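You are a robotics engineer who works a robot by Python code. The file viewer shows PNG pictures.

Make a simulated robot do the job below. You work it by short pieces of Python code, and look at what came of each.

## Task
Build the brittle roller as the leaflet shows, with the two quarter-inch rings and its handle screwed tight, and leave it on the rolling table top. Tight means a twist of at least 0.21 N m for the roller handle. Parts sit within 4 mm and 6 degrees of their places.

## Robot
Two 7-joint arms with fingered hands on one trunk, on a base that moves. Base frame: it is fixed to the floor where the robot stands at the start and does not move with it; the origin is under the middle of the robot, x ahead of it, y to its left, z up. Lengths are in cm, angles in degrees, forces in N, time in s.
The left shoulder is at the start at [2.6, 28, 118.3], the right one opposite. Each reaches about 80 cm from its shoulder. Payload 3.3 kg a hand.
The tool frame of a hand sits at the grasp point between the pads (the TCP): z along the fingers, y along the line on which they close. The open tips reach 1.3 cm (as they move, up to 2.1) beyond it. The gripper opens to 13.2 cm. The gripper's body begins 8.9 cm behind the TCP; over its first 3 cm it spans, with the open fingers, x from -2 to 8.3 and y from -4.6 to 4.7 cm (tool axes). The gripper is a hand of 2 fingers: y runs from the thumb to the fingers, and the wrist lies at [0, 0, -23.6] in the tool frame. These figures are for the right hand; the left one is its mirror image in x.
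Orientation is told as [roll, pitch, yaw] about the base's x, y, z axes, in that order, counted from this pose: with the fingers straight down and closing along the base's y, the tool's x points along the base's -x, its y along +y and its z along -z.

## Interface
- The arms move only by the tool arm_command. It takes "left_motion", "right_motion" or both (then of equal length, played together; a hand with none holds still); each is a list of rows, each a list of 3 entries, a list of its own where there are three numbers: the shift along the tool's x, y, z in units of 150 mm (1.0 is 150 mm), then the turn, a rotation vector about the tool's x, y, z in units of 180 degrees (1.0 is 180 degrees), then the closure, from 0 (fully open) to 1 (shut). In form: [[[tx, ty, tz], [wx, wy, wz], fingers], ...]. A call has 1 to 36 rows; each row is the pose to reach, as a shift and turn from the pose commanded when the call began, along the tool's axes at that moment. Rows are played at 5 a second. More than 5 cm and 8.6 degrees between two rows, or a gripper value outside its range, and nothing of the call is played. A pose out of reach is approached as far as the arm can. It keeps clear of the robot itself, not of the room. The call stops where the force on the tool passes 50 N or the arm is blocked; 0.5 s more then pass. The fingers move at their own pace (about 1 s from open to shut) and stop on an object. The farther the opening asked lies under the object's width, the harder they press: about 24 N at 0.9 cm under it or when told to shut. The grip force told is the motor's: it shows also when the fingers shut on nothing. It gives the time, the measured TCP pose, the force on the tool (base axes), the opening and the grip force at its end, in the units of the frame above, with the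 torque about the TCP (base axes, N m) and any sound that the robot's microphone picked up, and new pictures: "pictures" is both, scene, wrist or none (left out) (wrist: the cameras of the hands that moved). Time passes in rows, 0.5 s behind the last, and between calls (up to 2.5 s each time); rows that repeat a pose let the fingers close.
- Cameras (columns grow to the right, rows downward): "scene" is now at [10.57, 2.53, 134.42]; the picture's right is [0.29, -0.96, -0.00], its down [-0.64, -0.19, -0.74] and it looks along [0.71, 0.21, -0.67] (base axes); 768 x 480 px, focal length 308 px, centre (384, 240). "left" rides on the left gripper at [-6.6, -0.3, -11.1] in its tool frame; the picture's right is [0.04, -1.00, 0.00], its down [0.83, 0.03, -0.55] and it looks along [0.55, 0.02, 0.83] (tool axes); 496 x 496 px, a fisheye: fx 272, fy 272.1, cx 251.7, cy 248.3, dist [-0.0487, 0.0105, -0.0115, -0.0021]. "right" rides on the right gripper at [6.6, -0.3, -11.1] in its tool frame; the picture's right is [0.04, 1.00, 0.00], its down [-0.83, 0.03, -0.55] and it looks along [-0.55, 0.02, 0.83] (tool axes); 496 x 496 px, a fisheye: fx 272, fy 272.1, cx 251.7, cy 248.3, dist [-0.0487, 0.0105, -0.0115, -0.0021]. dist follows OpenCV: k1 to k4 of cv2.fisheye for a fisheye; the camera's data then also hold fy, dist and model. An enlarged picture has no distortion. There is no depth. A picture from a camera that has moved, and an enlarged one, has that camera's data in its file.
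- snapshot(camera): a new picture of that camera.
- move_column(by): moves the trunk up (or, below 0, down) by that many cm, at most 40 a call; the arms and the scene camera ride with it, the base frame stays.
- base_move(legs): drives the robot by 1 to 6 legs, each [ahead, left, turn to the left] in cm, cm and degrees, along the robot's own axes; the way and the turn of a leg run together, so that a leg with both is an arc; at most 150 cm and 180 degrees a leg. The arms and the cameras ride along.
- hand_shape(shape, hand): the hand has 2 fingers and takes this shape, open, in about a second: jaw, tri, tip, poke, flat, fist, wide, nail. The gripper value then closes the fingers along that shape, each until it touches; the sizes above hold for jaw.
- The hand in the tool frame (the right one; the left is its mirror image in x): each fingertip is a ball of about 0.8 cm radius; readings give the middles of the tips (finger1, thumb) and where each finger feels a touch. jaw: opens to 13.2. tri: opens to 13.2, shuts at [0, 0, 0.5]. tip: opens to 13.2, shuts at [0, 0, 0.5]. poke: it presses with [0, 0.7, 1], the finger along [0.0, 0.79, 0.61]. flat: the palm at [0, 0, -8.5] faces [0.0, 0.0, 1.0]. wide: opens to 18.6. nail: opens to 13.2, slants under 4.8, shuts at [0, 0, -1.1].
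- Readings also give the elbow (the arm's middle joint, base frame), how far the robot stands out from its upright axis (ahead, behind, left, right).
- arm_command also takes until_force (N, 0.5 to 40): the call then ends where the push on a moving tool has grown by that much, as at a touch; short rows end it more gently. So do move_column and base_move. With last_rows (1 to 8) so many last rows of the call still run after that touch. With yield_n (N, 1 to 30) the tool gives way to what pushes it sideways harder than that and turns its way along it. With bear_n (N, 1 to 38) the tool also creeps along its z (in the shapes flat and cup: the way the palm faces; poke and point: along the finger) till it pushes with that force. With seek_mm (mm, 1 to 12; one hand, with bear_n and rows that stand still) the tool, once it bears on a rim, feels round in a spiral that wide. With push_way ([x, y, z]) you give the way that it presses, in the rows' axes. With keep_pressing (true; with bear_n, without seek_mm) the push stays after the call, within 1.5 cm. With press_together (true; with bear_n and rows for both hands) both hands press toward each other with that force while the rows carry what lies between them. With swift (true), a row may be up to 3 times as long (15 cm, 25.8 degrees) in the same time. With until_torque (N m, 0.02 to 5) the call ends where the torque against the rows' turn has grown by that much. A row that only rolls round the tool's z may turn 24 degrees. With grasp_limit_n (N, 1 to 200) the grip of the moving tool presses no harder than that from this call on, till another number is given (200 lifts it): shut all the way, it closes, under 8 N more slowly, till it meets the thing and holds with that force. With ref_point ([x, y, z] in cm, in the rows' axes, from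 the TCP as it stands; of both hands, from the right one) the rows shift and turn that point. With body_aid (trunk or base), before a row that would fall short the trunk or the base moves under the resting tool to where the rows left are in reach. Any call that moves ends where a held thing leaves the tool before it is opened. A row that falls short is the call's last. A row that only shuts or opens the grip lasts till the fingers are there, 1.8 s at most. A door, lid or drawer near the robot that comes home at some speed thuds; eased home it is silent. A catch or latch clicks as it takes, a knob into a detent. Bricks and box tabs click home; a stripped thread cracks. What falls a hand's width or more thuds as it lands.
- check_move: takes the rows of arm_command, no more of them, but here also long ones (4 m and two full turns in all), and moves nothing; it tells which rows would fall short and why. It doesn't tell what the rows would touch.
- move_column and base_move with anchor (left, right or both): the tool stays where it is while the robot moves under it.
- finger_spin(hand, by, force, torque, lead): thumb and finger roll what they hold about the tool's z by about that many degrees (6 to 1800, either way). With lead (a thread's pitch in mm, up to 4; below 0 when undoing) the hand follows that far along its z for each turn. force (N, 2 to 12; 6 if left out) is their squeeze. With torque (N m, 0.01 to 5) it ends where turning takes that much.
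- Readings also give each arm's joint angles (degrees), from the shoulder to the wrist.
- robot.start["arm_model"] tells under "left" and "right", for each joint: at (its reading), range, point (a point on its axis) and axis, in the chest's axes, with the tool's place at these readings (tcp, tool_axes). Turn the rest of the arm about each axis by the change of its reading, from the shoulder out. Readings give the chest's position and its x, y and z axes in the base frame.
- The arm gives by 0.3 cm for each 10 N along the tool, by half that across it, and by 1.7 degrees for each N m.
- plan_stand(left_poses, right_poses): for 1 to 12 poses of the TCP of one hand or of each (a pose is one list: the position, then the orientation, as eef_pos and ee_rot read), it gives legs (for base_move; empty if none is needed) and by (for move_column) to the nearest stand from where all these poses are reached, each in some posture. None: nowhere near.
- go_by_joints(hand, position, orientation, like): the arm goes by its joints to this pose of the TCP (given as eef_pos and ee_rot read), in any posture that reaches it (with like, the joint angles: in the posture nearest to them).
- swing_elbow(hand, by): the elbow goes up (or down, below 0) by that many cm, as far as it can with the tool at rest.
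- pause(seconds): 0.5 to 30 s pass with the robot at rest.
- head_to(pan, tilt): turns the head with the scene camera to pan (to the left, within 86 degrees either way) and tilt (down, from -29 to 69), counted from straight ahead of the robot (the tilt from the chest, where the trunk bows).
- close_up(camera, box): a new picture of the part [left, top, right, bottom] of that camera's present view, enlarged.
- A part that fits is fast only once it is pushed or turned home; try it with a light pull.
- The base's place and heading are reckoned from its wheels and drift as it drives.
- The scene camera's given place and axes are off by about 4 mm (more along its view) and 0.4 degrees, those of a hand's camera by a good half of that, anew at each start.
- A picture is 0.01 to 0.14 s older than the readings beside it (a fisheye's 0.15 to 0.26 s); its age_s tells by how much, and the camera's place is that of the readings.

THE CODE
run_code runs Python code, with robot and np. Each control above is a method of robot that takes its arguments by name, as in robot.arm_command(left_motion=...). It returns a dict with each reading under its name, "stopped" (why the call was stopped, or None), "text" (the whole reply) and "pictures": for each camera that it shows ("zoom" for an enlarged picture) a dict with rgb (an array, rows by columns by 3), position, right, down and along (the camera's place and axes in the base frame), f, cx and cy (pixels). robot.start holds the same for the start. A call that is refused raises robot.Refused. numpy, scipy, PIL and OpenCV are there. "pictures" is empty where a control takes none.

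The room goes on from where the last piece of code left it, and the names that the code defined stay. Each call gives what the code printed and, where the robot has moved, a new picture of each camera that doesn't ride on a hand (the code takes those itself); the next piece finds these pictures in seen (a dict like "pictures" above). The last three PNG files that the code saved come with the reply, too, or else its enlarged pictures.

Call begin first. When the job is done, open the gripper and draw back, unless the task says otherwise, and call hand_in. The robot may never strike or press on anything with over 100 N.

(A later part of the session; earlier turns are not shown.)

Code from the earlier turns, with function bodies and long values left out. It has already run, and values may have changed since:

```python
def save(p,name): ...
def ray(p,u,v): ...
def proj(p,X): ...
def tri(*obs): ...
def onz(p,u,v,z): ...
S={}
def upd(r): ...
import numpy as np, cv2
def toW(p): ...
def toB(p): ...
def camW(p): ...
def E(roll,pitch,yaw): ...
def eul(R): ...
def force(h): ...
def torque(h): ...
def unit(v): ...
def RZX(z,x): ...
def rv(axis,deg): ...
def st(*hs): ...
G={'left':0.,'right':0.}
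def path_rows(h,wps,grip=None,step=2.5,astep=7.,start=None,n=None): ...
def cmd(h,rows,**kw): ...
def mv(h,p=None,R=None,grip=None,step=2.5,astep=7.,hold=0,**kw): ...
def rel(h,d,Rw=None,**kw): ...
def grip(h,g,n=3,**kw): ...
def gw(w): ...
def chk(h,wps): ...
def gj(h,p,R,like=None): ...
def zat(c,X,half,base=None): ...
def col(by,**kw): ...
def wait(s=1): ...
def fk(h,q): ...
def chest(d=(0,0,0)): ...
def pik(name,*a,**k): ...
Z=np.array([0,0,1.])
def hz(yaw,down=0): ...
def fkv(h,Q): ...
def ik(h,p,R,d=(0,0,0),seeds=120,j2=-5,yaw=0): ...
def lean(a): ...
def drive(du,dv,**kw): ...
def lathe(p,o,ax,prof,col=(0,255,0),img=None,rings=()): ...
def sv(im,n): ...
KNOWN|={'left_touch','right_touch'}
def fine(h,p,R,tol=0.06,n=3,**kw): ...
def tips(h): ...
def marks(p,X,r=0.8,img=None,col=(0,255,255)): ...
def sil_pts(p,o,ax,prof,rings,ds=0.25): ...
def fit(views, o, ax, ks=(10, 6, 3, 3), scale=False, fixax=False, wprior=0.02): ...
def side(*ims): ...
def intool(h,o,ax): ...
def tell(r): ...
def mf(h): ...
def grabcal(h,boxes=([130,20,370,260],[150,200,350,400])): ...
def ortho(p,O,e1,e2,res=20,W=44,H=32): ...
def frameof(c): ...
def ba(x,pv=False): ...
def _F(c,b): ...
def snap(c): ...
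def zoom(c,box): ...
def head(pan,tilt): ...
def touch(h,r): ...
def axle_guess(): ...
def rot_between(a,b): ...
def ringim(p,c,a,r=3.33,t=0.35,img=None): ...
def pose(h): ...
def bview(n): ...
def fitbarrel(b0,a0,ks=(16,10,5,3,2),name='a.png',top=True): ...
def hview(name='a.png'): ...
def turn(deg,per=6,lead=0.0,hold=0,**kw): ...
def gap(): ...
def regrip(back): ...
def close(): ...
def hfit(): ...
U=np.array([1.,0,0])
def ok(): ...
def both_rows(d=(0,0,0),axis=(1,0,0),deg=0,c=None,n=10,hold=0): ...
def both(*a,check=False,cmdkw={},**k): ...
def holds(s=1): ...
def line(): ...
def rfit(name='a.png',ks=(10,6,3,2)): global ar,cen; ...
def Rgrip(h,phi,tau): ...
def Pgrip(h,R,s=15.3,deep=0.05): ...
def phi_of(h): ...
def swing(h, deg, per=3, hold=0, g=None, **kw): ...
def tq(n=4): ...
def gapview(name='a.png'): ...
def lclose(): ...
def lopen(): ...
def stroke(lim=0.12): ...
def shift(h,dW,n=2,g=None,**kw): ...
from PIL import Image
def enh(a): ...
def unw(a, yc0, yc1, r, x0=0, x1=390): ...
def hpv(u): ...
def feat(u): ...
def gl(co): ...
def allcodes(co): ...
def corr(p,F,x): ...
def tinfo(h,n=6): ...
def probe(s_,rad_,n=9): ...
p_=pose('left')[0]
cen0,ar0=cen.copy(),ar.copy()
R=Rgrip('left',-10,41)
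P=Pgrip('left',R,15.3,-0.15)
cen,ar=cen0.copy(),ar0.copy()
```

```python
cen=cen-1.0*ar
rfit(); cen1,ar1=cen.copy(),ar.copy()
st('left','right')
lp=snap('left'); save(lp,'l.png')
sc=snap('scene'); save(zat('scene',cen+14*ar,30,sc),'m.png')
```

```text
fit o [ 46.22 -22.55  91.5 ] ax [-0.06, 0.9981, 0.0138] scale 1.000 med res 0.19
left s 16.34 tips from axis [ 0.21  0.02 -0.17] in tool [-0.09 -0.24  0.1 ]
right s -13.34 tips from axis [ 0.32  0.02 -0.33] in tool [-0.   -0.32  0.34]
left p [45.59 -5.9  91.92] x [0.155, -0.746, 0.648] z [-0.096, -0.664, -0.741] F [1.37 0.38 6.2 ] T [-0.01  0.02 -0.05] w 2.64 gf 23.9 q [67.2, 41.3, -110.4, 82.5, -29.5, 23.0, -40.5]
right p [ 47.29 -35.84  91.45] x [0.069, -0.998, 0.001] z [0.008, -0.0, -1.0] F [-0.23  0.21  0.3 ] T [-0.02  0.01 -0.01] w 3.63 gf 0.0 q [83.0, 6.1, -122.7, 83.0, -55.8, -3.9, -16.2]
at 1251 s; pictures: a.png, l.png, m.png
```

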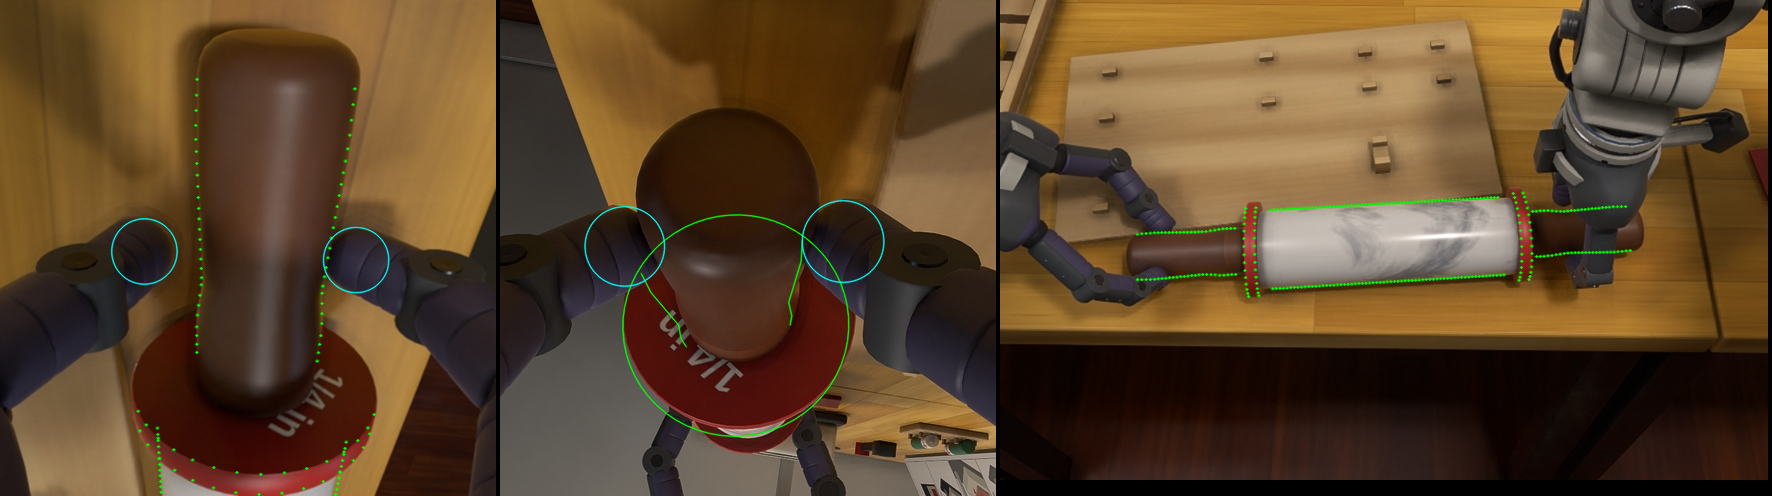

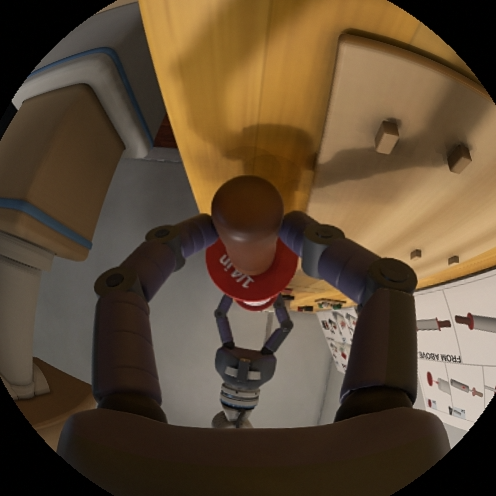

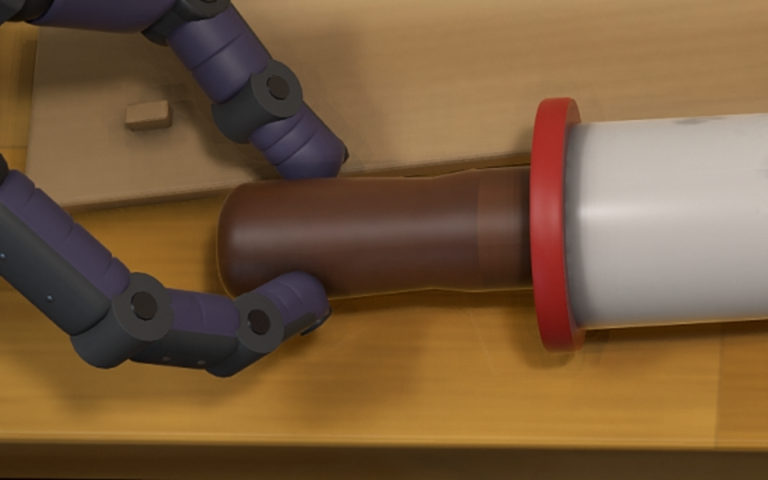

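```python
r=cmd('left',[[[0,0,0],[0,0,0],gw(w)] for w in (2.4,2.9,3.4,4.0,4.4,4.4)]); print(S['stopped'])
r=wait(1); st('left','right')
rfit(); print(cen,ar)
ar=np.array([ar[0],ar[1],0.0]); ar/=np.linalg.norm(ar)
cmd('right',[[[0,0,0],[0,0,0],gw(4.6)]]*2); ok()
R=RZX(-Z,-ar); P=cen-14.6*ar; P[2]=91.2+0.4+0.1
print(P); mv('right',P,R,step=0.5); ok(); st('right')
cen0,ar0=cen.copy(),ar.copy()
rfit(); cen,ar=cen0.copy(),ar0.copy()
```

```text
None
left p [45.7  -6.02 91.93] x [0.157, -0.748, 0.645] z [-0.097, -0.661, -0.744] F [-0.58 -0.07 -0.7 ] T [ 0.01 -0.    0.01] w 4.39 gf 0.1 q [67.2, 41.2, -110.4, 82.5, -29.7, 22.9, -40.4]
right p [ 47.29 -35.83  91.45] x [0.069, -0.998, 0.001] z [0.008, -0.0, -1.0] F [-0.63 -0.93  0.  ] T [-0.    0.02 -0.01] w 3.63 gf 0.1 q [83.0, 6.1, -122.7, 83.1, -55.8, -3.9, -16.1]
fit o [ 46.28 -22.56  91.38] ax [-0.0543, 0.9985, 0.0032] scale 1.000 med res 0.18
left s 16.19 tips from axis [0.3  0.02 0.16] in tool [ 0.14 -0.27 -0.16]
right s -13.31 tips from axis [ 0.35  0.02 -0.36] in tool [ 0.   -0.35  0.36]
[ 46.28 -22.56  91.38] [-0.05  1.    0.  ]
[ 47.08 -37.13  91.7 ]
right p [ 47.2  -37.29  91.64] x [0.055, -0.999, 0.001] z [-0.001, -0.001, -1.0] F [-0.09  0.04 -1.4 ] T [-0.01  0.02  0.03] w 4.46 gf 0.0 q [83.5, 8.5, -122.7, 85.1, -55.9, -4.0, -16.1]
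fit o [ 46.41 -22.56  91.06] ax [-0.0522, 0.9986, -0.0005] scale 1.000 med res 0.21
left s 16.20 tips from axis [0.14 0.01 0.55] in tool [ 0.37 -0.04 -0.43]
right s -14.73 tips from axis [-0.03 -0.    0.09] in tool [-0.    0.03 -0.09]
at 1256 s; pictures: scene, a.png
```

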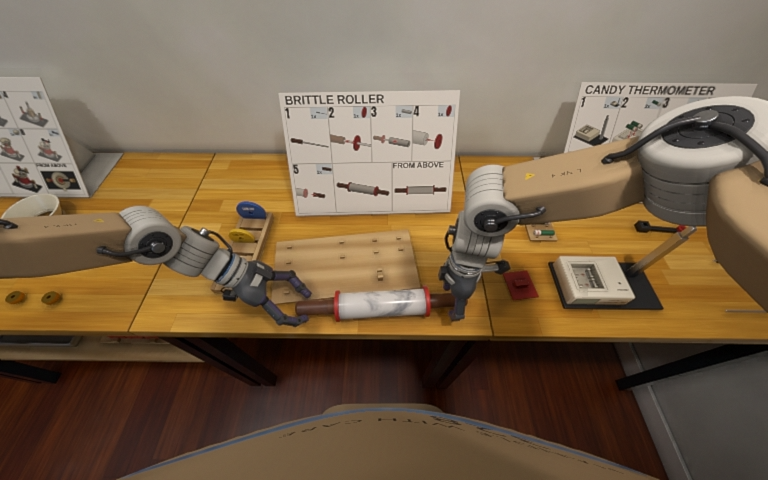

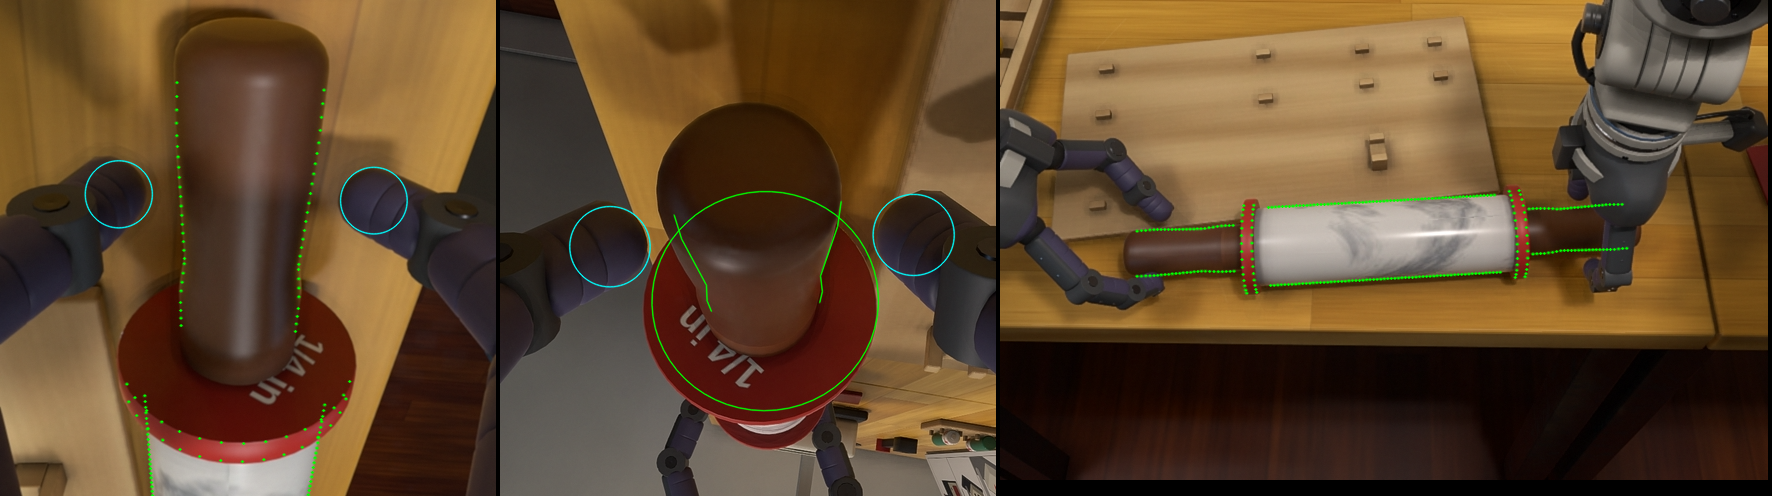

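```python
r=cmd('right',[[[0,0,0],[0,0,0],gw(w)] for w in (3.9,3.5,3.1,2.6,2.0,1.6,1.6)]); print(S['stopped'])
for i in range(4):
    r=wait(1.0)
    print(S['right_grip_width'],S['right_grasp_force'],r.get('right_touch'),r['right_fingertips'],mf('right'),r.get('left_touch'))
print(r['text'])
```

```text
None
3.03 24.0 [[0.02, 1.58, 0.45], [0.03, -1.59, 0.36]] [[0.04, 2.04, 0.33], [-0.01, -2.08, 0.27]] [-0.36  0.41  0.07] None
3.03 24.1 [[0.06, 1.59, 0.45], [-0.05, -1.62, 0.41]] [[0.04, 2.04, 0.33], [-0.01, -2.08, 0.27]] [-0.1   0.55 -0.12] None
3.03 24.4 [[-0.02, 1.54, 0.38], [-0.05, -1.63, 0.4]] [[0.04, 2.04, 0.33], [-0.01, -2.08, 0.27]] [-0.19  0.4  -0.12] None
3.03 24.0 [[-0.04, 1.58, 0.41], [-0.01, -1.63, 0.34]] [[0.04, 2.04, 0.33], [-0.01, -2.08, 0.27]] [-0.24  0.59 -0.07] None
time_s: 1262.9
left_eef_pos: [54.16, 3.63, 92.02]
left_ee_rot: [13.3, 40.2, 125.6]
left_contact_force: [0.7, 0.5, 0.0]
left_mean force: [-0.13, -0.16, -0.09]
left_ft_torque: [0.04, 0.01, -0.01]
left_grip_width: 4.39
left_grasp_force: 0.0
left_shape: jaw
left_fingertips: [[0.06, 2.96, 0.47], [0.04, -3.06, 0.48]]
left_joint angles: [67.2, 41.3, -110.4, 82.6, -29.6, 22.8, -40.4]
left_elbow: [32.44, 25.15, 128.44]
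right_eef_pos: [67.95, -24.16, 91.62]
right_ee_rot: [0.0, 0.1, 116.9]
right_contact_force: [-0.7, -0.1, -0.2]
right_mean force: [-0.46, 0.44, -0.07]
right_ft_torque: [-0.02, -0.01, 0.01]
right_grip_width: 3.03
right_grasp_force: 24.0
right_shape: jaw
right_fingertips: [[0.04, 2.04, 0.33], [-0.01, -2.08, 0.27]]
right_touch: [[-0.04, 1.58, 0.41], [-0.01, -1.63, 0.34]]
right_joint angles: [83.5, 8.5, -122.7, 85.1, -56.0, -4.0, -16.0]
right_elbow: [68.99, -40.78, 133.66]
trunk travel left (down, up): [-66.7, 9.3]
robot x, y, heading: [28.67, -25.78, 23.5]
stands out: [42.9, 29.3, 52.6, 36.8]
chest position: [29.36, -25.33, 138.54]
chest axes: [[0.9173, 0.3981, -0.0056], [-0.3981, 0.9173, -0.0009], [0.0048, 0.0031, 1.0]]
head pan, tilt: [-0.1, 55.0]
at 1263 s; pictures: scene
```

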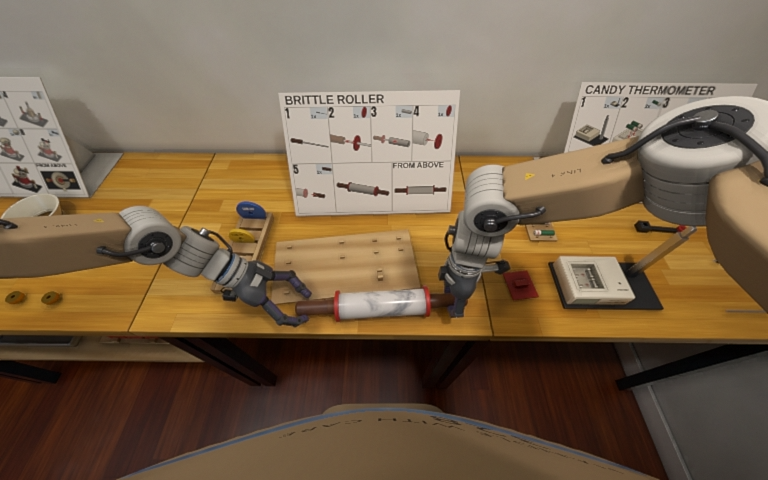

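```python
p_,R=pose('left')
mv('left',p_+[0,1.5,9.0],R); ok()
r=upd(robot.hand_shape(shape='jaw',hand='left')); tell(r); G['left']=0.0
r=wait(1); st('left')
cmd('left',[[[0,0,0],[0,0,0],gw(4.6)]]*3); ok()
rfit(); ar=np.array([ar[0],ar[1],0.0]); ar/=np.linalg.norm(ar); cen[2]=91.2; cen0,ar0=cen.copy(),ar.copy(); print(cen,ar)
R=Rgrip('left',-10,41); P=Pgrip('left',R,15.3,0.0)
mv('left',P+[0,0,4],R); ok()
mv('left',P,R,step=1.0); ok()
st('left','right')
rfit(); cen,ar=cen0.copy(),ar0.copy()
```

```text
left p [ 45.54  -4.57 100.74] x [0.157, -0.748, 0.645] z [-0.097, -0.662, -0.743] F [-0.68  0.19  0.2 ] T [-0.02 -0.01 -0.01] w 13.18 gf 0.0 q [77.9, 51.0, -106.6, 98.0, -38.8, 21.9, -34.5]
fit o [ 46.44 -22.51  91.08] ax [-0.053, 0.9985, -0.0099] scale 1.000 med res 0.26
left s 17.58 tips from axis [0.   0.09 9.45] in tool [ 6.03  1.66 -7.09]
right s -14.79 tips from axis [-0.01  0.    0.11] in tool [-0.    0.01 -0.11]
[ 46.44 -22.51  91.2 ] [-0.05  1.    0.  ]
left p [45.66 -6.82 91.65] x [0.15, -0.747, 0.648] z [-0.095, -0.663, -0.742] F [-0.21 -0.23  0.1 ] T [-0.01 -0.01  0.01] w 4.57 gf 0.1 q [65.7, 40.7, -108.3, 82.5, -30.5, 21.5, -41.1]
right p [ 47.21 -37.27  91.64] x [0.055, -0.998, 0.001] z [-0.001, -0.001, -1.0] F [ 0.47  0.56 -0.1 ] T [0.02 0.01 0.  ] w 3.02 gf 23.8 q [83.5, 8.5, -122.6, 85.2, -56.0, -4.0, -16.0]
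fit o [ 46.45 -22.52  91.04] ax [-0.0535, 0.9985, -0.0137] scale 1.000 med res 0.26
left s 15.40 tips from axis [0.02 0.01 0.41] in tool [ 0.26  0.05 -0.31]
right s -14.79 tips from axis [-0.01  0.    0.09] in tool [-0.    0.01 -0.09]
at 1271 s; pictures: scene, a.png
```

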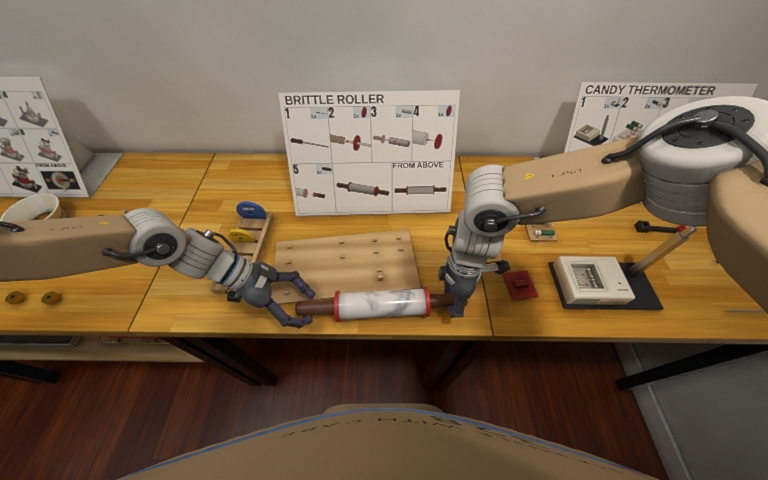

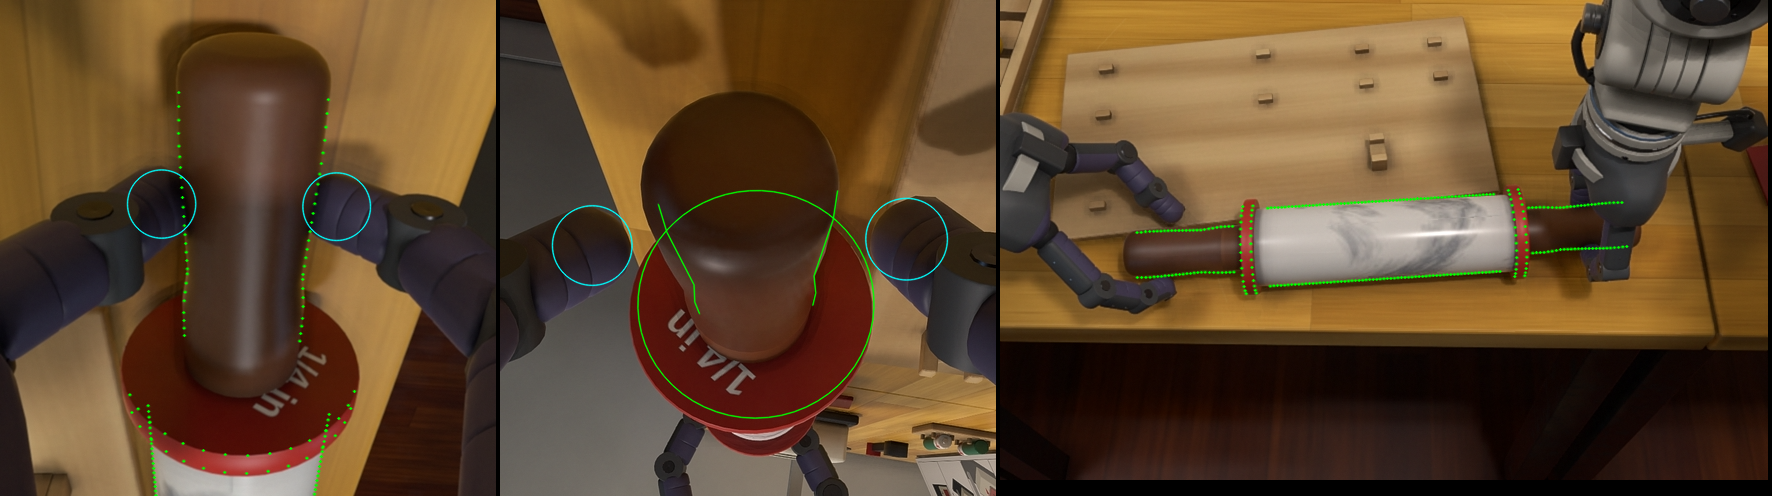

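```python
r=cmd('left',[[[0,0,0],[0,0,0],gw(w)] for w in (3.9,3.5,3.1,2.6,2.0,1.6,1.6)]); print(S['stopped'])
print(S['left_grip_width'],S['left_grasp_force'],r.get('left_touch'),r['left_fingertips'],force('left'),force('right'))
for i in range(4):
    r=wait(0.6)
    print(S['left_grip_width'],S['left_grasp_force'],r.get('left_touch'),r['left_fingertips'],mf('left'),mf('right'),r.get('right_touch'))
```

```text
None
2.34 6.8 None [[-0.01, 2.38, 0.69], [0.07, -2.23, 0.63]] [1.35 0.83 1.4 ] [ 0.82 -0.36 -0.6 ]
2.42 21.5 None [[0.02, 2.31, 0.64], [0.04, -2.04, 0.54]] [1.41 1.01 2.24] [ 0.32 -0.26 -0.16] [[0.03, 1.54, 0.42], [-0.07, -1.67, 0.49]]
2.43 21.9 None [[0.02, 2.31, 0.64], [0.04, -2.04, 0.54]] [2.33 0.81 3.24] [ 0.43 -0.27  0.13] [[-0.02, 1.45, 0.4], [0.11, -1.56, 0.41]]
2.42 21.5 None [[0.02, 2.31, 0.64], [0.04, -2.04, 0.54]] [2.42 0.69 3.93] [0.49 0.02 0.3 ] [[0.01, 1.54, 0.42], [0.02, -1.63, 0.37]]
2.44 22.1 None [[0.02, 2.31, 0.64], [0.04, -2.04, 0.54]] [2.02 0.43 4.73] [ 0.12  0.03 -0.2 ] [[-0.01, 1.47, 0.36], [-0.07, -1.65, 0.42]]
at 1276 s; pictures: scene
```

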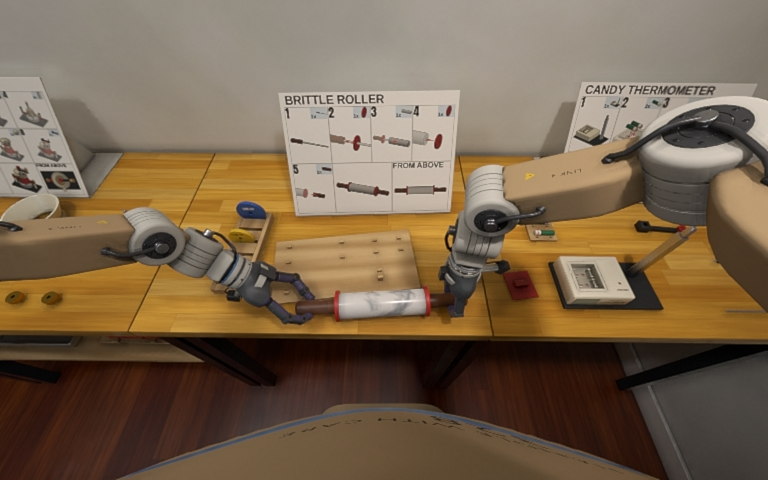

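```python
r=cmd('left',[[[0,0,0],[0,0,0],gw(w)] for w in (2.4,2.9,3.4,4.0,4.4,4.4)]); print(S['stopped'])
r=cmd('right',[[[0,0,0],[0,0,0],gw(w)] for w in (2.4,2.9,3.4,4.0,4.6,4.6)]); print(S['stopped'])
wait(3)
shift('right',[0,0,8.0],n=4); print(S['stopped'])
shift('left',[0,0.5,6.0],n=4); print(S['stopped'])
cmd('left',[[[0,0,0],[0,0,0],gw(0.6)]]*3); cmd('right',[[[0,0,0],[0,0,0],0.0]]*4)
def probe(h,s_,rad_,n=12,du=0.0):
    R=Rgrip('left',0,20) if h=='left' else RZX(-Z,-ar); c_=cen+s_*ar+du*U
    ztouch=91.2+np.sqrt((rad_+0.8)**2-(1.05-abs(du))**2)
    p_=pose(h)[0]
    mv(h,np.array([p_[0],p_[1],99.0]),R,grip=gw(0.6)); ok()
    tgt=np.array([c_[0],c_[1],ztouch+0.6])-0.5*R[:,2]
    mv(h,np.r_[tgt[:2],99.0],R); ok(); mv(h,tgt,R); ok()
    for i in range(n):
        shift(h,[0,0,-0.12],n=1); ok()
        r=wait(0.6); zt=tips(h)[:,2].mean()-ztouch
        if mf(h)[2]>0.7: print(h,s_,'above %.2f'%zt,mf(h),r.get(h+'_touch'))
        if mf(h)[2]>2.5 or zt<-0.3: break
    shift(h,[0,0,0.6],n=2); shift(h,[0,0,3.0],n=2)
probe('left',15.3,1.55)
probe('right',-5,2.65)
```

```text
None
None
None
None
left 15.3 above 0.33 [-0.56 -0.17  0.71] None
left 15.3 above 0.12 [ 0.12 -0.38  1.51] None
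left 15.3 above 0.04 [-0.09  0.82  2.92] None
right -5 above -0.02 [-0.57 -0.16  2.18] None
right -5 above -0.03 [-0.16 -0.2   3.21] None
at 1314 s; pictures: scene
```

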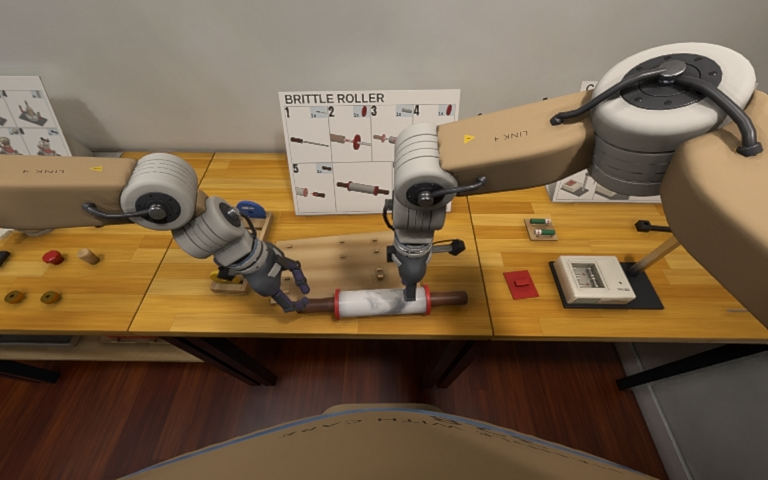

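```python
print({k:v for k,v in S.items() if not any(k.startswith(x) for x in ('left_','right_'))})
print(KNOWN)
import dis
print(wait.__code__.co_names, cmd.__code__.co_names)
```

```text
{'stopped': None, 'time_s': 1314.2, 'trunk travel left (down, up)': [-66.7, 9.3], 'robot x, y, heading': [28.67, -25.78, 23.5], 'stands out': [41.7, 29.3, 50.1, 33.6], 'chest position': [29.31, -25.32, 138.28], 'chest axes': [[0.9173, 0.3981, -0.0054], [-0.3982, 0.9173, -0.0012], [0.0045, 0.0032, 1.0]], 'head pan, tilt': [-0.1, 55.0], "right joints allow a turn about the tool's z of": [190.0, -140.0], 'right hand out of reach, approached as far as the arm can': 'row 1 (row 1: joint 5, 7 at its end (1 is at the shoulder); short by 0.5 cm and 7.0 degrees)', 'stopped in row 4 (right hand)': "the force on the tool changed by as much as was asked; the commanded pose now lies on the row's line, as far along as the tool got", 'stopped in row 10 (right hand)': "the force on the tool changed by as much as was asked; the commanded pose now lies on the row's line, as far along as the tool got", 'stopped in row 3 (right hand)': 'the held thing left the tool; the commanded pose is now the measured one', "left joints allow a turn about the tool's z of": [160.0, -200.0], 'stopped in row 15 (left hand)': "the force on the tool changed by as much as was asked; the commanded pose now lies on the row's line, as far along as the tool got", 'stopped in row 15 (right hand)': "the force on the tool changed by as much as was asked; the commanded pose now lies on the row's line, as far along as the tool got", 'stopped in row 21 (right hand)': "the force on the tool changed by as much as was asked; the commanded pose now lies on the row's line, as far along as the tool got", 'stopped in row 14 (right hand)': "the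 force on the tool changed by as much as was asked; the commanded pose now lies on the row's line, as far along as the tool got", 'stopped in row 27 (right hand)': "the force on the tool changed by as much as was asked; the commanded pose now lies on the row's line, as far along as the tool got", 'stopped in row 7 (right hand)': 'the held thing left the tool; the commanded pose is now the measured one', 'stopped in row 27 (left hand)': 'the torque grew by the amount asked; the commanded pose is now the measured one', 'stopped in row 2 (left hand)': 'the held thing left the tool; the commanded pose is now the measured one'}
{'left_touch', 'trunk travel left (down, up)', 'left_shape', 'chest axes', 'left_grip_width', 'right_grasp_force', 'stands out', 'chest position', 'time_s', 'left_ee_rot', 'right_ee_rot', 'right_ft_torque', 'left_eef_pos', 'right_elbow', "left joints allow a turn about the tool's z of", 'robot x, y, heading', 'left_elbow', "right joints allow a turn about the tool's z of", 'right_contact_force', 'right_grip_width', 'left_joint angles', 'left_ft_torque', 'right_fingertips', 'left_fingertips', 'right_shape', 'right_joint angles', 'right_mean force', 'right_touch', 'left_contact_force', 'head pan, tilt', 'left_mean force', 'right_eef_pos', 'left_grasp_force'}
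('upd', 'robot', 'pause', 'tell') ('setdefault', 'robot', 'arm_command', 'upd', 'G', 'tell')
at 1314 s; pictures: none, as the robot has not moved
```

```python
R=RZX(-Z,-ar); P=cen-14.6*ar; P[2]=91.2+0.4+0.05
p_=pose('right')[0]
mv('right',np.r_[p_[:2],100.0],R); ok()
mv('right',np.r_[P[:2],99.0],R,grip=gw(4.8)); ok()
RL_=Rgrip('left',-15,41); PL_=Pgrip('left',RL_,15.3,0.1)
mv('left',PL_+[0,0,7],RL_,grip=gw(4.8)); ok()
rfit(); ar=np.array([ar[0],ar[1],0.0]); ar/=np.linalg.norm(ar); print(cen,ar); cen[2]=91.2; cen0,ar0=cen.copy(),ar.copy()
R=RZX(-Z,-ar); P=cen-14.6*ar; P[2]=91.2+0.4+0.05
mv('right',P,R,step=1.0); ok()
RL_=Rgrip('left',-15,41); PL_=Pgrip('left',RL_,15.3,0.1)
mv('left',PL_,RL_,step=1.0); ok()
st('left','right')
rfit(); cen,ar=cen0.copy(),ar0.copy()
```

```text
fit o [ 46.69 -22.58  91.13] ax [-0.0478, 0.9989, -0.0021] scale 1.000 med res 0.23
left s 15.32 tips from axis [-0.23  0.    6.93] in tool [ 4.33  2.   -5.03]
right s -14.43 tips from axis [-0.12  0.01  7.35] in tool [-0.05  0.13 -7.35]
[ 46.69 -22.58  91.13] [-0.05  1.    0.  ]
left p [45.89 -7.21 91.34] x [0.212, -0.744, 0.633] z [-0.165, -0.666, -0.727] F [-0.48 -0.34 -0.2 ] T [-0.01  0.   -0.01] w 4.73 gf 0.0 q [66.1, 36.5, -107.7, 75.0, -35.0, 28.4, -39.6]
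right p [ 47.4  -37.15  91.61] x [0.049, -0.999, 0.004] z [-0.001, -0.004, -1.0] F [-0.66 -0.26 -0.2 ] T [0.   0.03 0.02] w 4.86 gf 0.0 q [83.3, 8.4, -121.6, 84.3, -57.1, -3.9, -16.4]
fit o [ 46.63 -22.58  91.26] ax [-0.0515, 0.9987, 0.0006] scale 1.000 med res 0.21
left s 15.08 tips from axis [-0.04 -0.   -0.34] in tool [-0.22 -0.05  0.25]
right s -14.58 tips from axis [ 0.07  0.   -0.11] in tool [-0.   -0.07  0.11]
at 1322 s; pictures: scene, a.png
```

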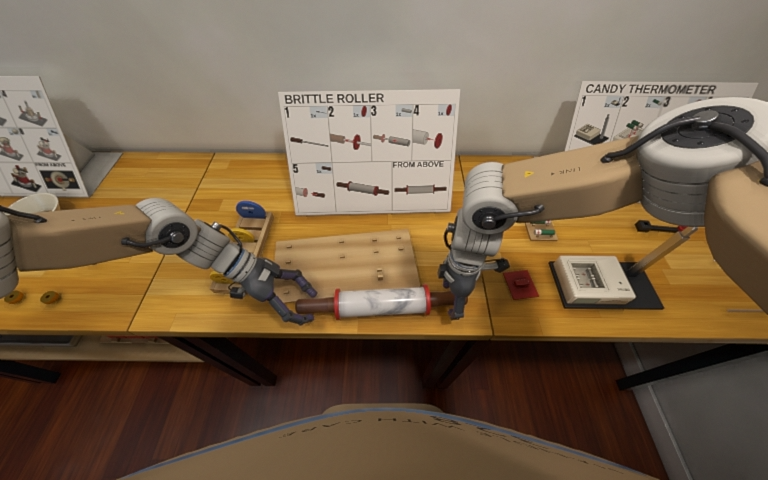

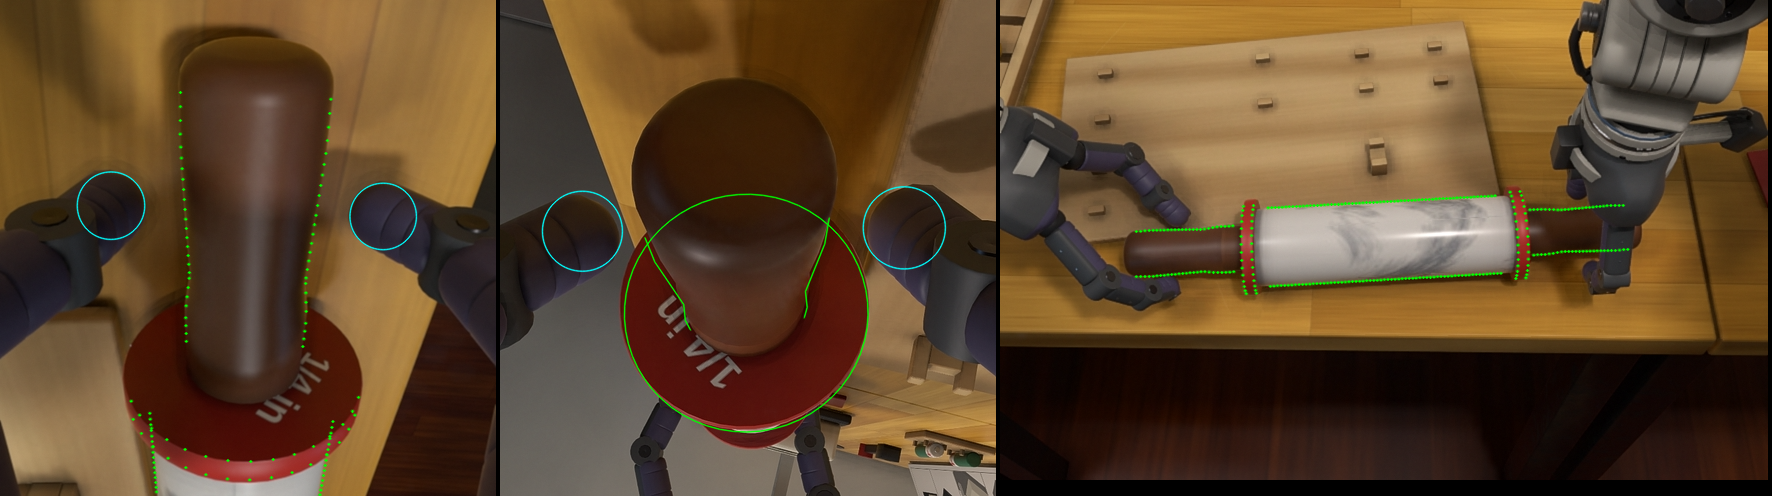

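```python
def avgz(X,half,n=4):
    sc=snap('scene'); return np.mean([zat('scene',X,half,sc)['rgb'].astype(float) for i in range(n)],0)
r=cmd('right',[[[0,0,0],[0,0,0],gw(w)] for w in (3.9,3.5,3.1,2.6,2.0,1.6,1.6)]); ok()
print(S['right_grip_width'],S['right_grasp_force'],r.get('right_touch'),force('right'))
ref0=avgz(cen+12*ar,24); refR0=snap('right')
def twist_now():
    o_=[]
    for h in('left','right'):
        p=pose(h)[0]; c=cen+ar*((p-cen)@ar); o_.append(round(float((torque(h)+np.cross((p-c)/100,force(h)))@ar),3))
    return o_
r=cmd('left',[[[0,0,0],[0,0,0],gw(w)] for w in (3.6,3.0,2.2,1.4,1.4,1.4)]); ok()
print('closed',S['left_grip_width'],S['left_grasp_force'],r.get('left_touch'),r['left_fingertips'],force('left'),twist_now())
r=swing('left',24,per=3,until_torque=0.25)
print('twist',S['stopped'],S['left_grip_width'],S['left_grasp_force'],r.get('left_touch'),r['left_fingertips'],force('left'),force('right'),twist_now(),phi_of('left'))
r=wait(0.5); print(S['left_grip_width'],S['left_grasp_force'],r.get('left_touch'),force('left'),twist_now())
r=cmd('left',[[[0,0,0],[0,0,0],gw(w)] for w in (2.4,2.9,3.4,4.0,4.8)]); print(S['stopped'])
swing('left',-15-phi_of('left')); print(S['stopped'])
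ref1=avgz(cen+12*ar,24)
Image.fromarray(np.clip(np.vstack([ref0[90:390],ref1[90:390]])*1.8,0,255).astype(np.uint8)).save('cmp.png')
```

```text
3.05 24.1 [[0.01, 1.58, 0.46], [0.05, -1.63, 0.26]] [-0.33  0.25  0.1 ]
closed 2.14 10.5 None [[-0.02, 2.36, 0.73], [0.0, -2.22, 0.65]] [0.14 0.81 0.1 ] [0.036, -0.048]
twist None 2.34 23.8 None [[0.05, 2.28, 0.63], [0.0, -2.22, 0.65]] [ 0.16  0.37 -0.2 ] [ 0.11 -0.49 -0.7 ] [0.014, 0.054] 7.99210119155174
2.34 24.0 None [0.13 1.04 0.  ] [-0.013, -0.01]
None
None
at 1333 s; pictures: scene, cmp.png
```

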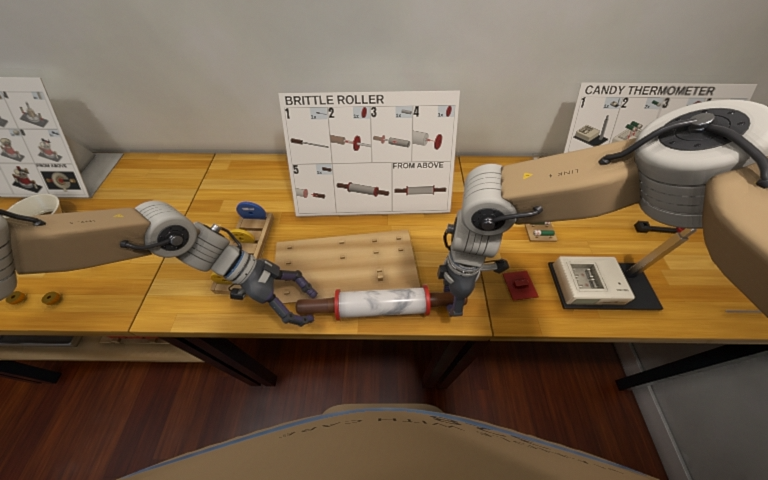

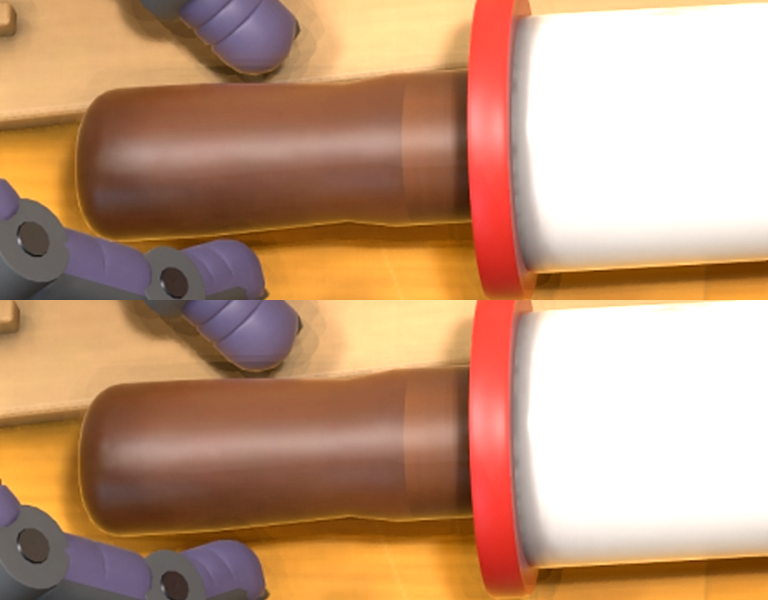

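```python
r=wait(1); print(0,mf('right'),pose('right')[0])
for i in range(5):
    shift('right',[0,0,0.2],n=2); ok()
    r=wait(0.8); print(i+1,mf('right'),torque('right'),pose('right')[0],r.get('right_touch'))
rfit(); cen1,ar1=cen.copy(),ar.copy(); cen,ar=cen0.copy(),ar0.copy()
for i in range(5):
    shift('right',[0,0,-0.2],n=2); ok()
    r=wait(0.8); print(4-i,mf('right'),pose('right')[0])
    if mf('right')[2]>-0.5: break
```

```text
0 [ 0.53 -0.33  0.29] [ 47.4  -37.14  91.62]
1 [-0.01  0.59 -1.91] [ 0.01 -0.01  0.  ] [ 47.38 -37.15  91.64] [[-0.06, 1.59, 0.46], [0.02, -1.61, 0.46]]
2 [-0.25 -1.27 -5.64] [-0.01 -0.02 -0.02] [ 47.38 -37.21  91.7 ] [[-0.05, 1.45, 0.42], [-0.05, -1.59, 0.36]]
3 [ 0.32  0.63 -5.87] [-0.02  0.03  0.02] [ 47.32 -37.08  91.94] [[-0.05, 1.54, 0.39], [-0.02, -1.61, 0.4]]
4 [-0.04  1.21 -5.94] [-0.01 -0.02 -0.03] [ 47.25 -37.11  92.16] [[0.03, 1.49, 0.44], [0.0, -1.6, 0.41]]
5 [-0.36  1.24 -5.89] [ 0.01 -0.    0.03] [ 47.34 -37.14  92.27] [[0.09, 1.49, 0.45], [0.03, -1.58, 0.4]]
fit o [ 46.69 -22.54  91.44] ax [-0.0484, 0.9984, -0.0279] scale 1.000 med res 0.23
left s 15.10 tips from axis [-0.01  0.    0.08] in tool [ 0.05  0.03 -0.06]
right s -14.62 tips from axis [-0.01 -0.    0.02] in tool [-0.    0.01 -0.02]
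4 [-0.08  1.95 -6.34] [ 47.29 -37.14  92.24]
3 [ 0.22  0.68 -5.81] [ 47.42 -37.11  91.83]
2 [ 0.12 -1.73 -5.7 ] [ 47.33 -37.15  91.76]
1 [-0.04 -2.33 -3.14] [ 47.27 -37.12  91.71]
0 [-0.87 -2.83  0.21] [ 47.29 -37.11  91.69]
at 1349 s; pictures: scene, a.png
```

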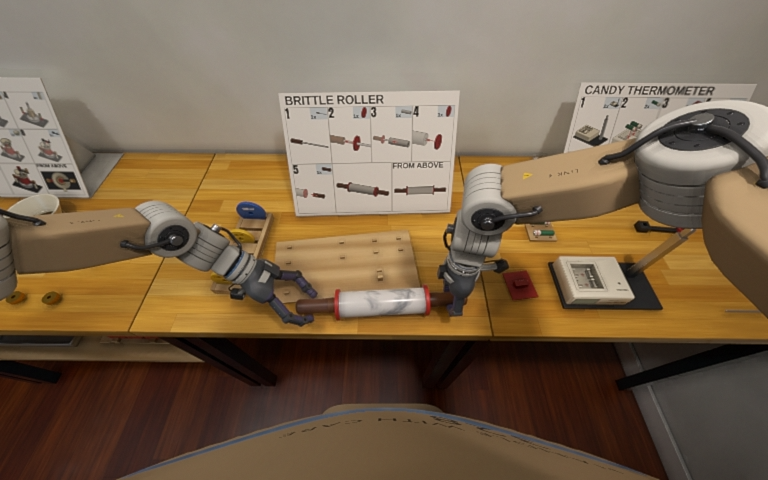

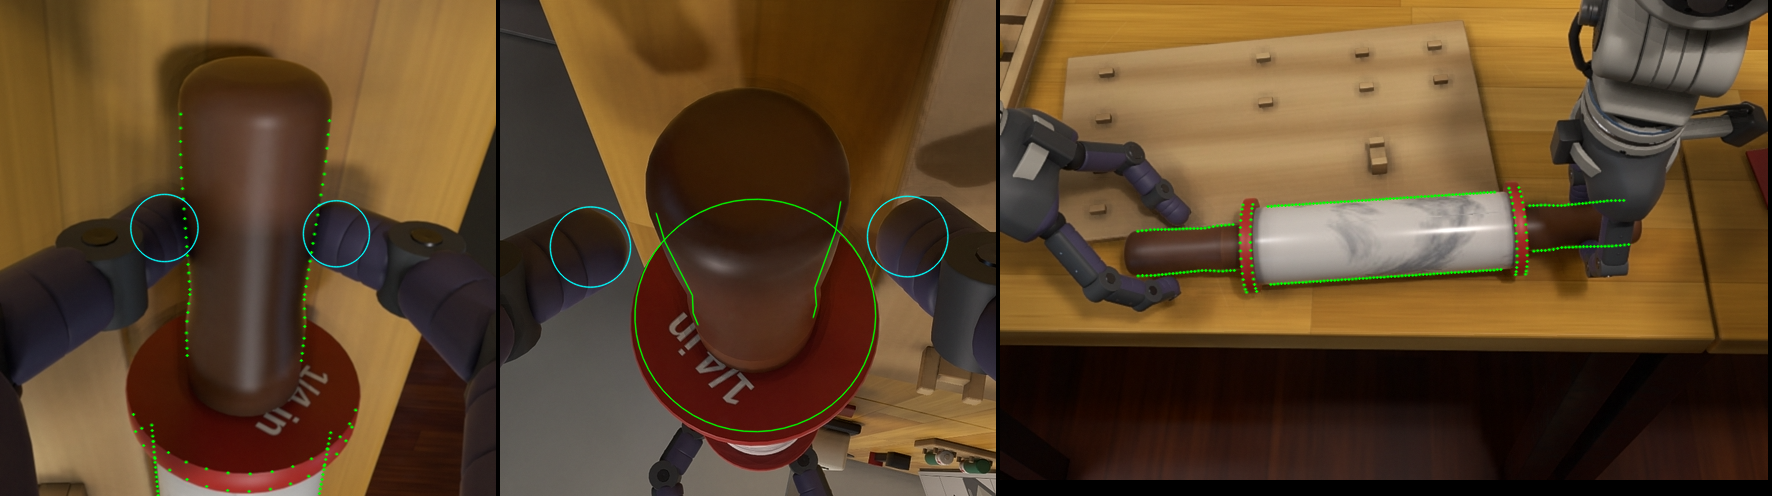

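```python
r=cmd('right',[[[0,0,0],[0,0,0],gw(w)] for w in (2.4,2.9,3.4,4.0,4.6,4.6)]); print(S['stopped'])
wait(1)
shift('right',[0,0,7.0],n=4); print(S['stopped'])
probe('right',-14.6,1.55)
print('one finger:')
probe('right',-3,2.65,du=1.05)
```

```text
None
None
right -14.6 above 0.10 [-0.4   0.22  1.28] [[-0.2, 1.03, 1.41], None]
right -14.6 above 0.05 [-1.04 -0.07  2.95] [[-0.13, 1.06, 1.41], None]
one finger:
right -3 above 0.08 [ 0.01 -0.29  1.19] None
right -3 above -0.06 [ 0.1  -0.21  3.37] None
at 1376 s; pictures: scene
```

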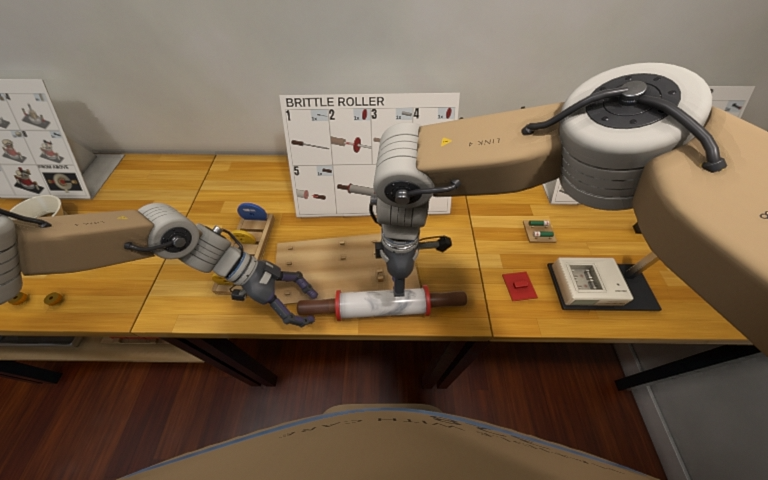

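```python
R=RZX(-Z,-ar); P=cen-14.6*ar; P[2]=91.2+0.4+0.05
p_=pose('right')[0]
mv('right',np.r_[p_[:2],100.0],R); ok()
mv('right',np.r_[P[:2],99.0],R,grip=gw(4.8)); ok()
p_,RL_=pose('left'); mv('left',p_+[0,1.5,9.0],RL_); ok()
r=upd(robot.hand_shape(shape='tip',hand='left')); tell(r); G['left']=0.0
cmd('left',[[[0,0,0],[0,0,0],gw(4.8)]]*4); print(S['left_fingertips'],S['left_shape'],S['left_grip_width'])
rfit(); ar=np.array([ar[0],ar[1],0.0]); ar/=np.linalg.norm(ar); print(cen,ar); cen[2]=91.2; cen0,ar0=cen.copy(),ar.copy()
R=RZX(-Z,-ar); P=cen-14.6*ar; P[2]=91.2+0.4+0.05
mv('right',P,R,step=1.0); ok()
RL_=Rgrip('left',-15,41); PL_=Pgrip('left',RL_,15.3,0.05)
mv('left',PL_+[0,0,3],RL_); ok(); mv('left',PL_,RL_,step=1.0); ok()
st('left','right')
rfit(); cen,ar=cen0.copy(),ar0.copy()
```

```text
[[-0.03, 3.13, 0.43], [-0.03, -3.28, 0.5]] tip 4.6
fit o [ 46.73 -22.58  91.22] ax [-0.0498, 0.9987, -0.01] scale 1.000 med res 0.24
left s 16.66 tips from axis [-0.01  0.09  8.88] in tool [ 5.6   2.2  -6.53]
right s -14.51 tips from axis [-0.14  0.06  7.17] in tool [-0.06  0.16 -7.17]
[ 46.73 -22.58  91.22] [-0.05  1.    0.  ]
left p [46.23 -7.   91.49] x [0.213, -0.743, 0.634] z [-0.156, -0.666, -0.729] F [ 0.03  0.31 -0.2 ] T [ 0.01 -0.   -0.01] w 4.66 gf 0.0 q [65.0, 36.4, -106.1, 74.0, -36.2, 28.0, -41.0]
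right p [ 47.55 -37.28  91.63] x [0.047, -0.999, -0.005] z [0.002, 0.005, -1.0] F [ 0.1  -0.26  0.5 ] T [ 0.    0.03 -0.03] w 4.69 gf 0.0 q [82.8, 8.9, -121.8, 83.6, -56.2, -4.0, -17.4]
fit o [ 46.7  -22.66  91.29] ax [-0.0511, 0.9987, -0.0041] scale 1.000 med res 0.24
left s 15.34 tips from axis [ 0.31  0.02 -0.1 ] in tool [-0.01 -0.33  0.02]
right s -14.63 tips from axis [ 0.15  0.01 -0.22] in tool [ 0.   -0.15  0.22]
at 1386 s; pictures: scene, a.png
```

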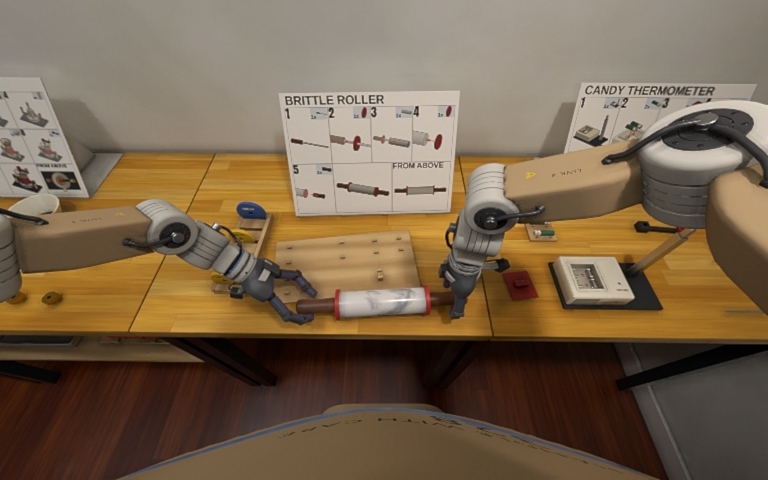

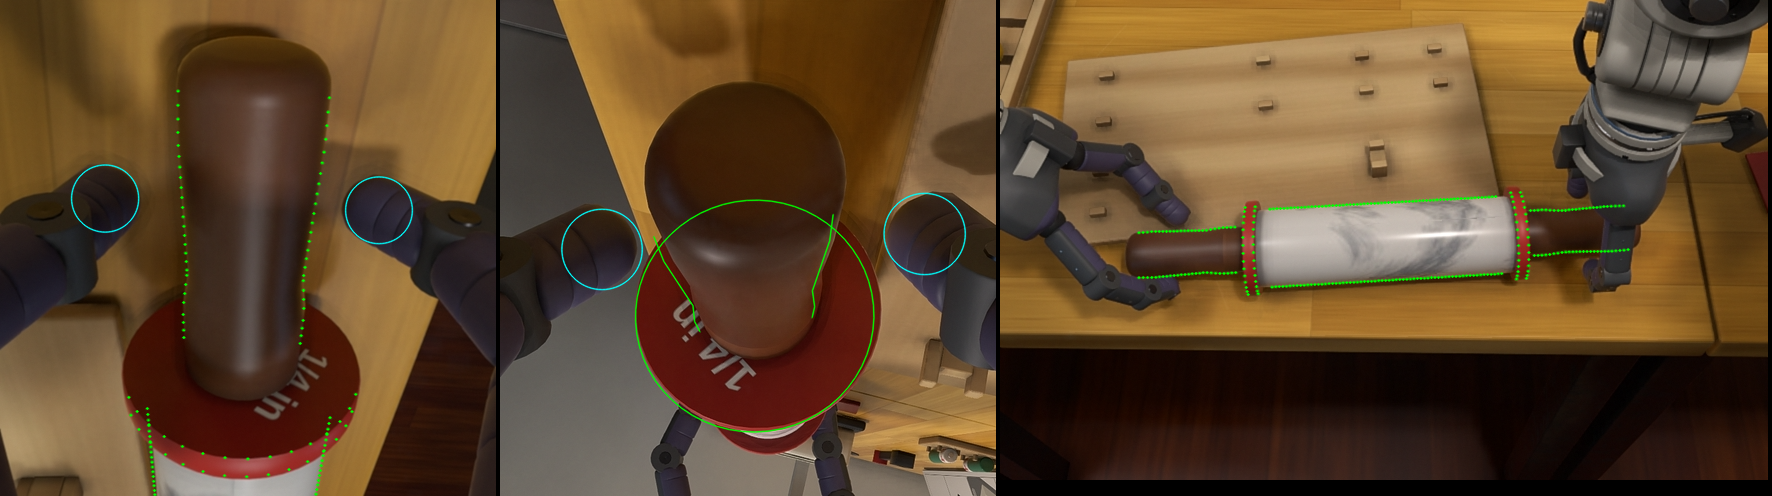

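```python
shift('left',[-0.25,0,0]); ok()
r=cmd('right',[[[0,0,0],[0,0,0],gw(w)] for w in (3.9,3.5,3.1,2.6,2.0,1.6,1.6)]); ok()
print(S['right_grip_width'],S['right_grasp_force'],r.get('right_touch'),force('right'))
def rep(tag,r): print(tag,S['stopped'],'w',S['left_grip_width'],'gf',S['left_grasp_force'],r.get('left_touch'),r['left_fingertips'],'FL',force('left'),'FR',force('right'),twist_now())
r=cmd('left',[[[0,0,0],[0,0,0],gw(w)] for w in (3.6,3.0,2.2,1.4,1.4,1.4)]); rep('closed',r)
r=shift('left',0.4*ar,n=2,until_force=10); rep('pull',r)
r=shift('left',-0.4*ar,n=2,until_force=10); rep('back',r)
r=swing('left',18,per=6,until_torque=0.25); rep('twist',r)
r=cmd('left',[[[0,0,0],[0,0,0],gw(w)] for w in (2.4,2.9,3.4,4.0,4.8)]); print(S['stopped'])
swing('left',-15-phi_of('left')); print(S['stopped'])
```

```text
2.99 24.1 [[0.03, 1.6, 0.34], [-0.01, -1.48, 0.35]] [-1.52  0.02  0.5 ]
closed None w 2.54 gf 0.1 None [[0.06, 2.4, 0.51], [-0.05, -2.18, 0.6]] FL [1.27 4.36 1.9 ] FR [-0.41 -0.69 -0.2 ] [0.022, -0.02]
pull None w 2.09 gf 9.5 None [[-0.02, 2.44, 0.72], [-0.05, -2.18, 0.6]] FL [ 2.03 -4.07  0.6 ] FR [ 0.01  1.75 -0.2 ] [0.034, -0.013]
back None w 2.26 gf 22.5 None [[0.01, 2.37, 0.55], [0.02, -2.08, 0.56]] FL [0.79 3.04 0.3 ] FR [-0.62 -0.16  0.3 ] [0.027, 0.001]
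twist None w 2.33 gf 24.4 None [[-0.05, 2.34, 0.6], [0.02, -2.08, 0.56]] FL [ 0.33  2.48 -0.2 ] FR [-0.77 -1.74  1.2 ] [0.139, -0.064]
None
None
at 1398 s; pictures: scene
```

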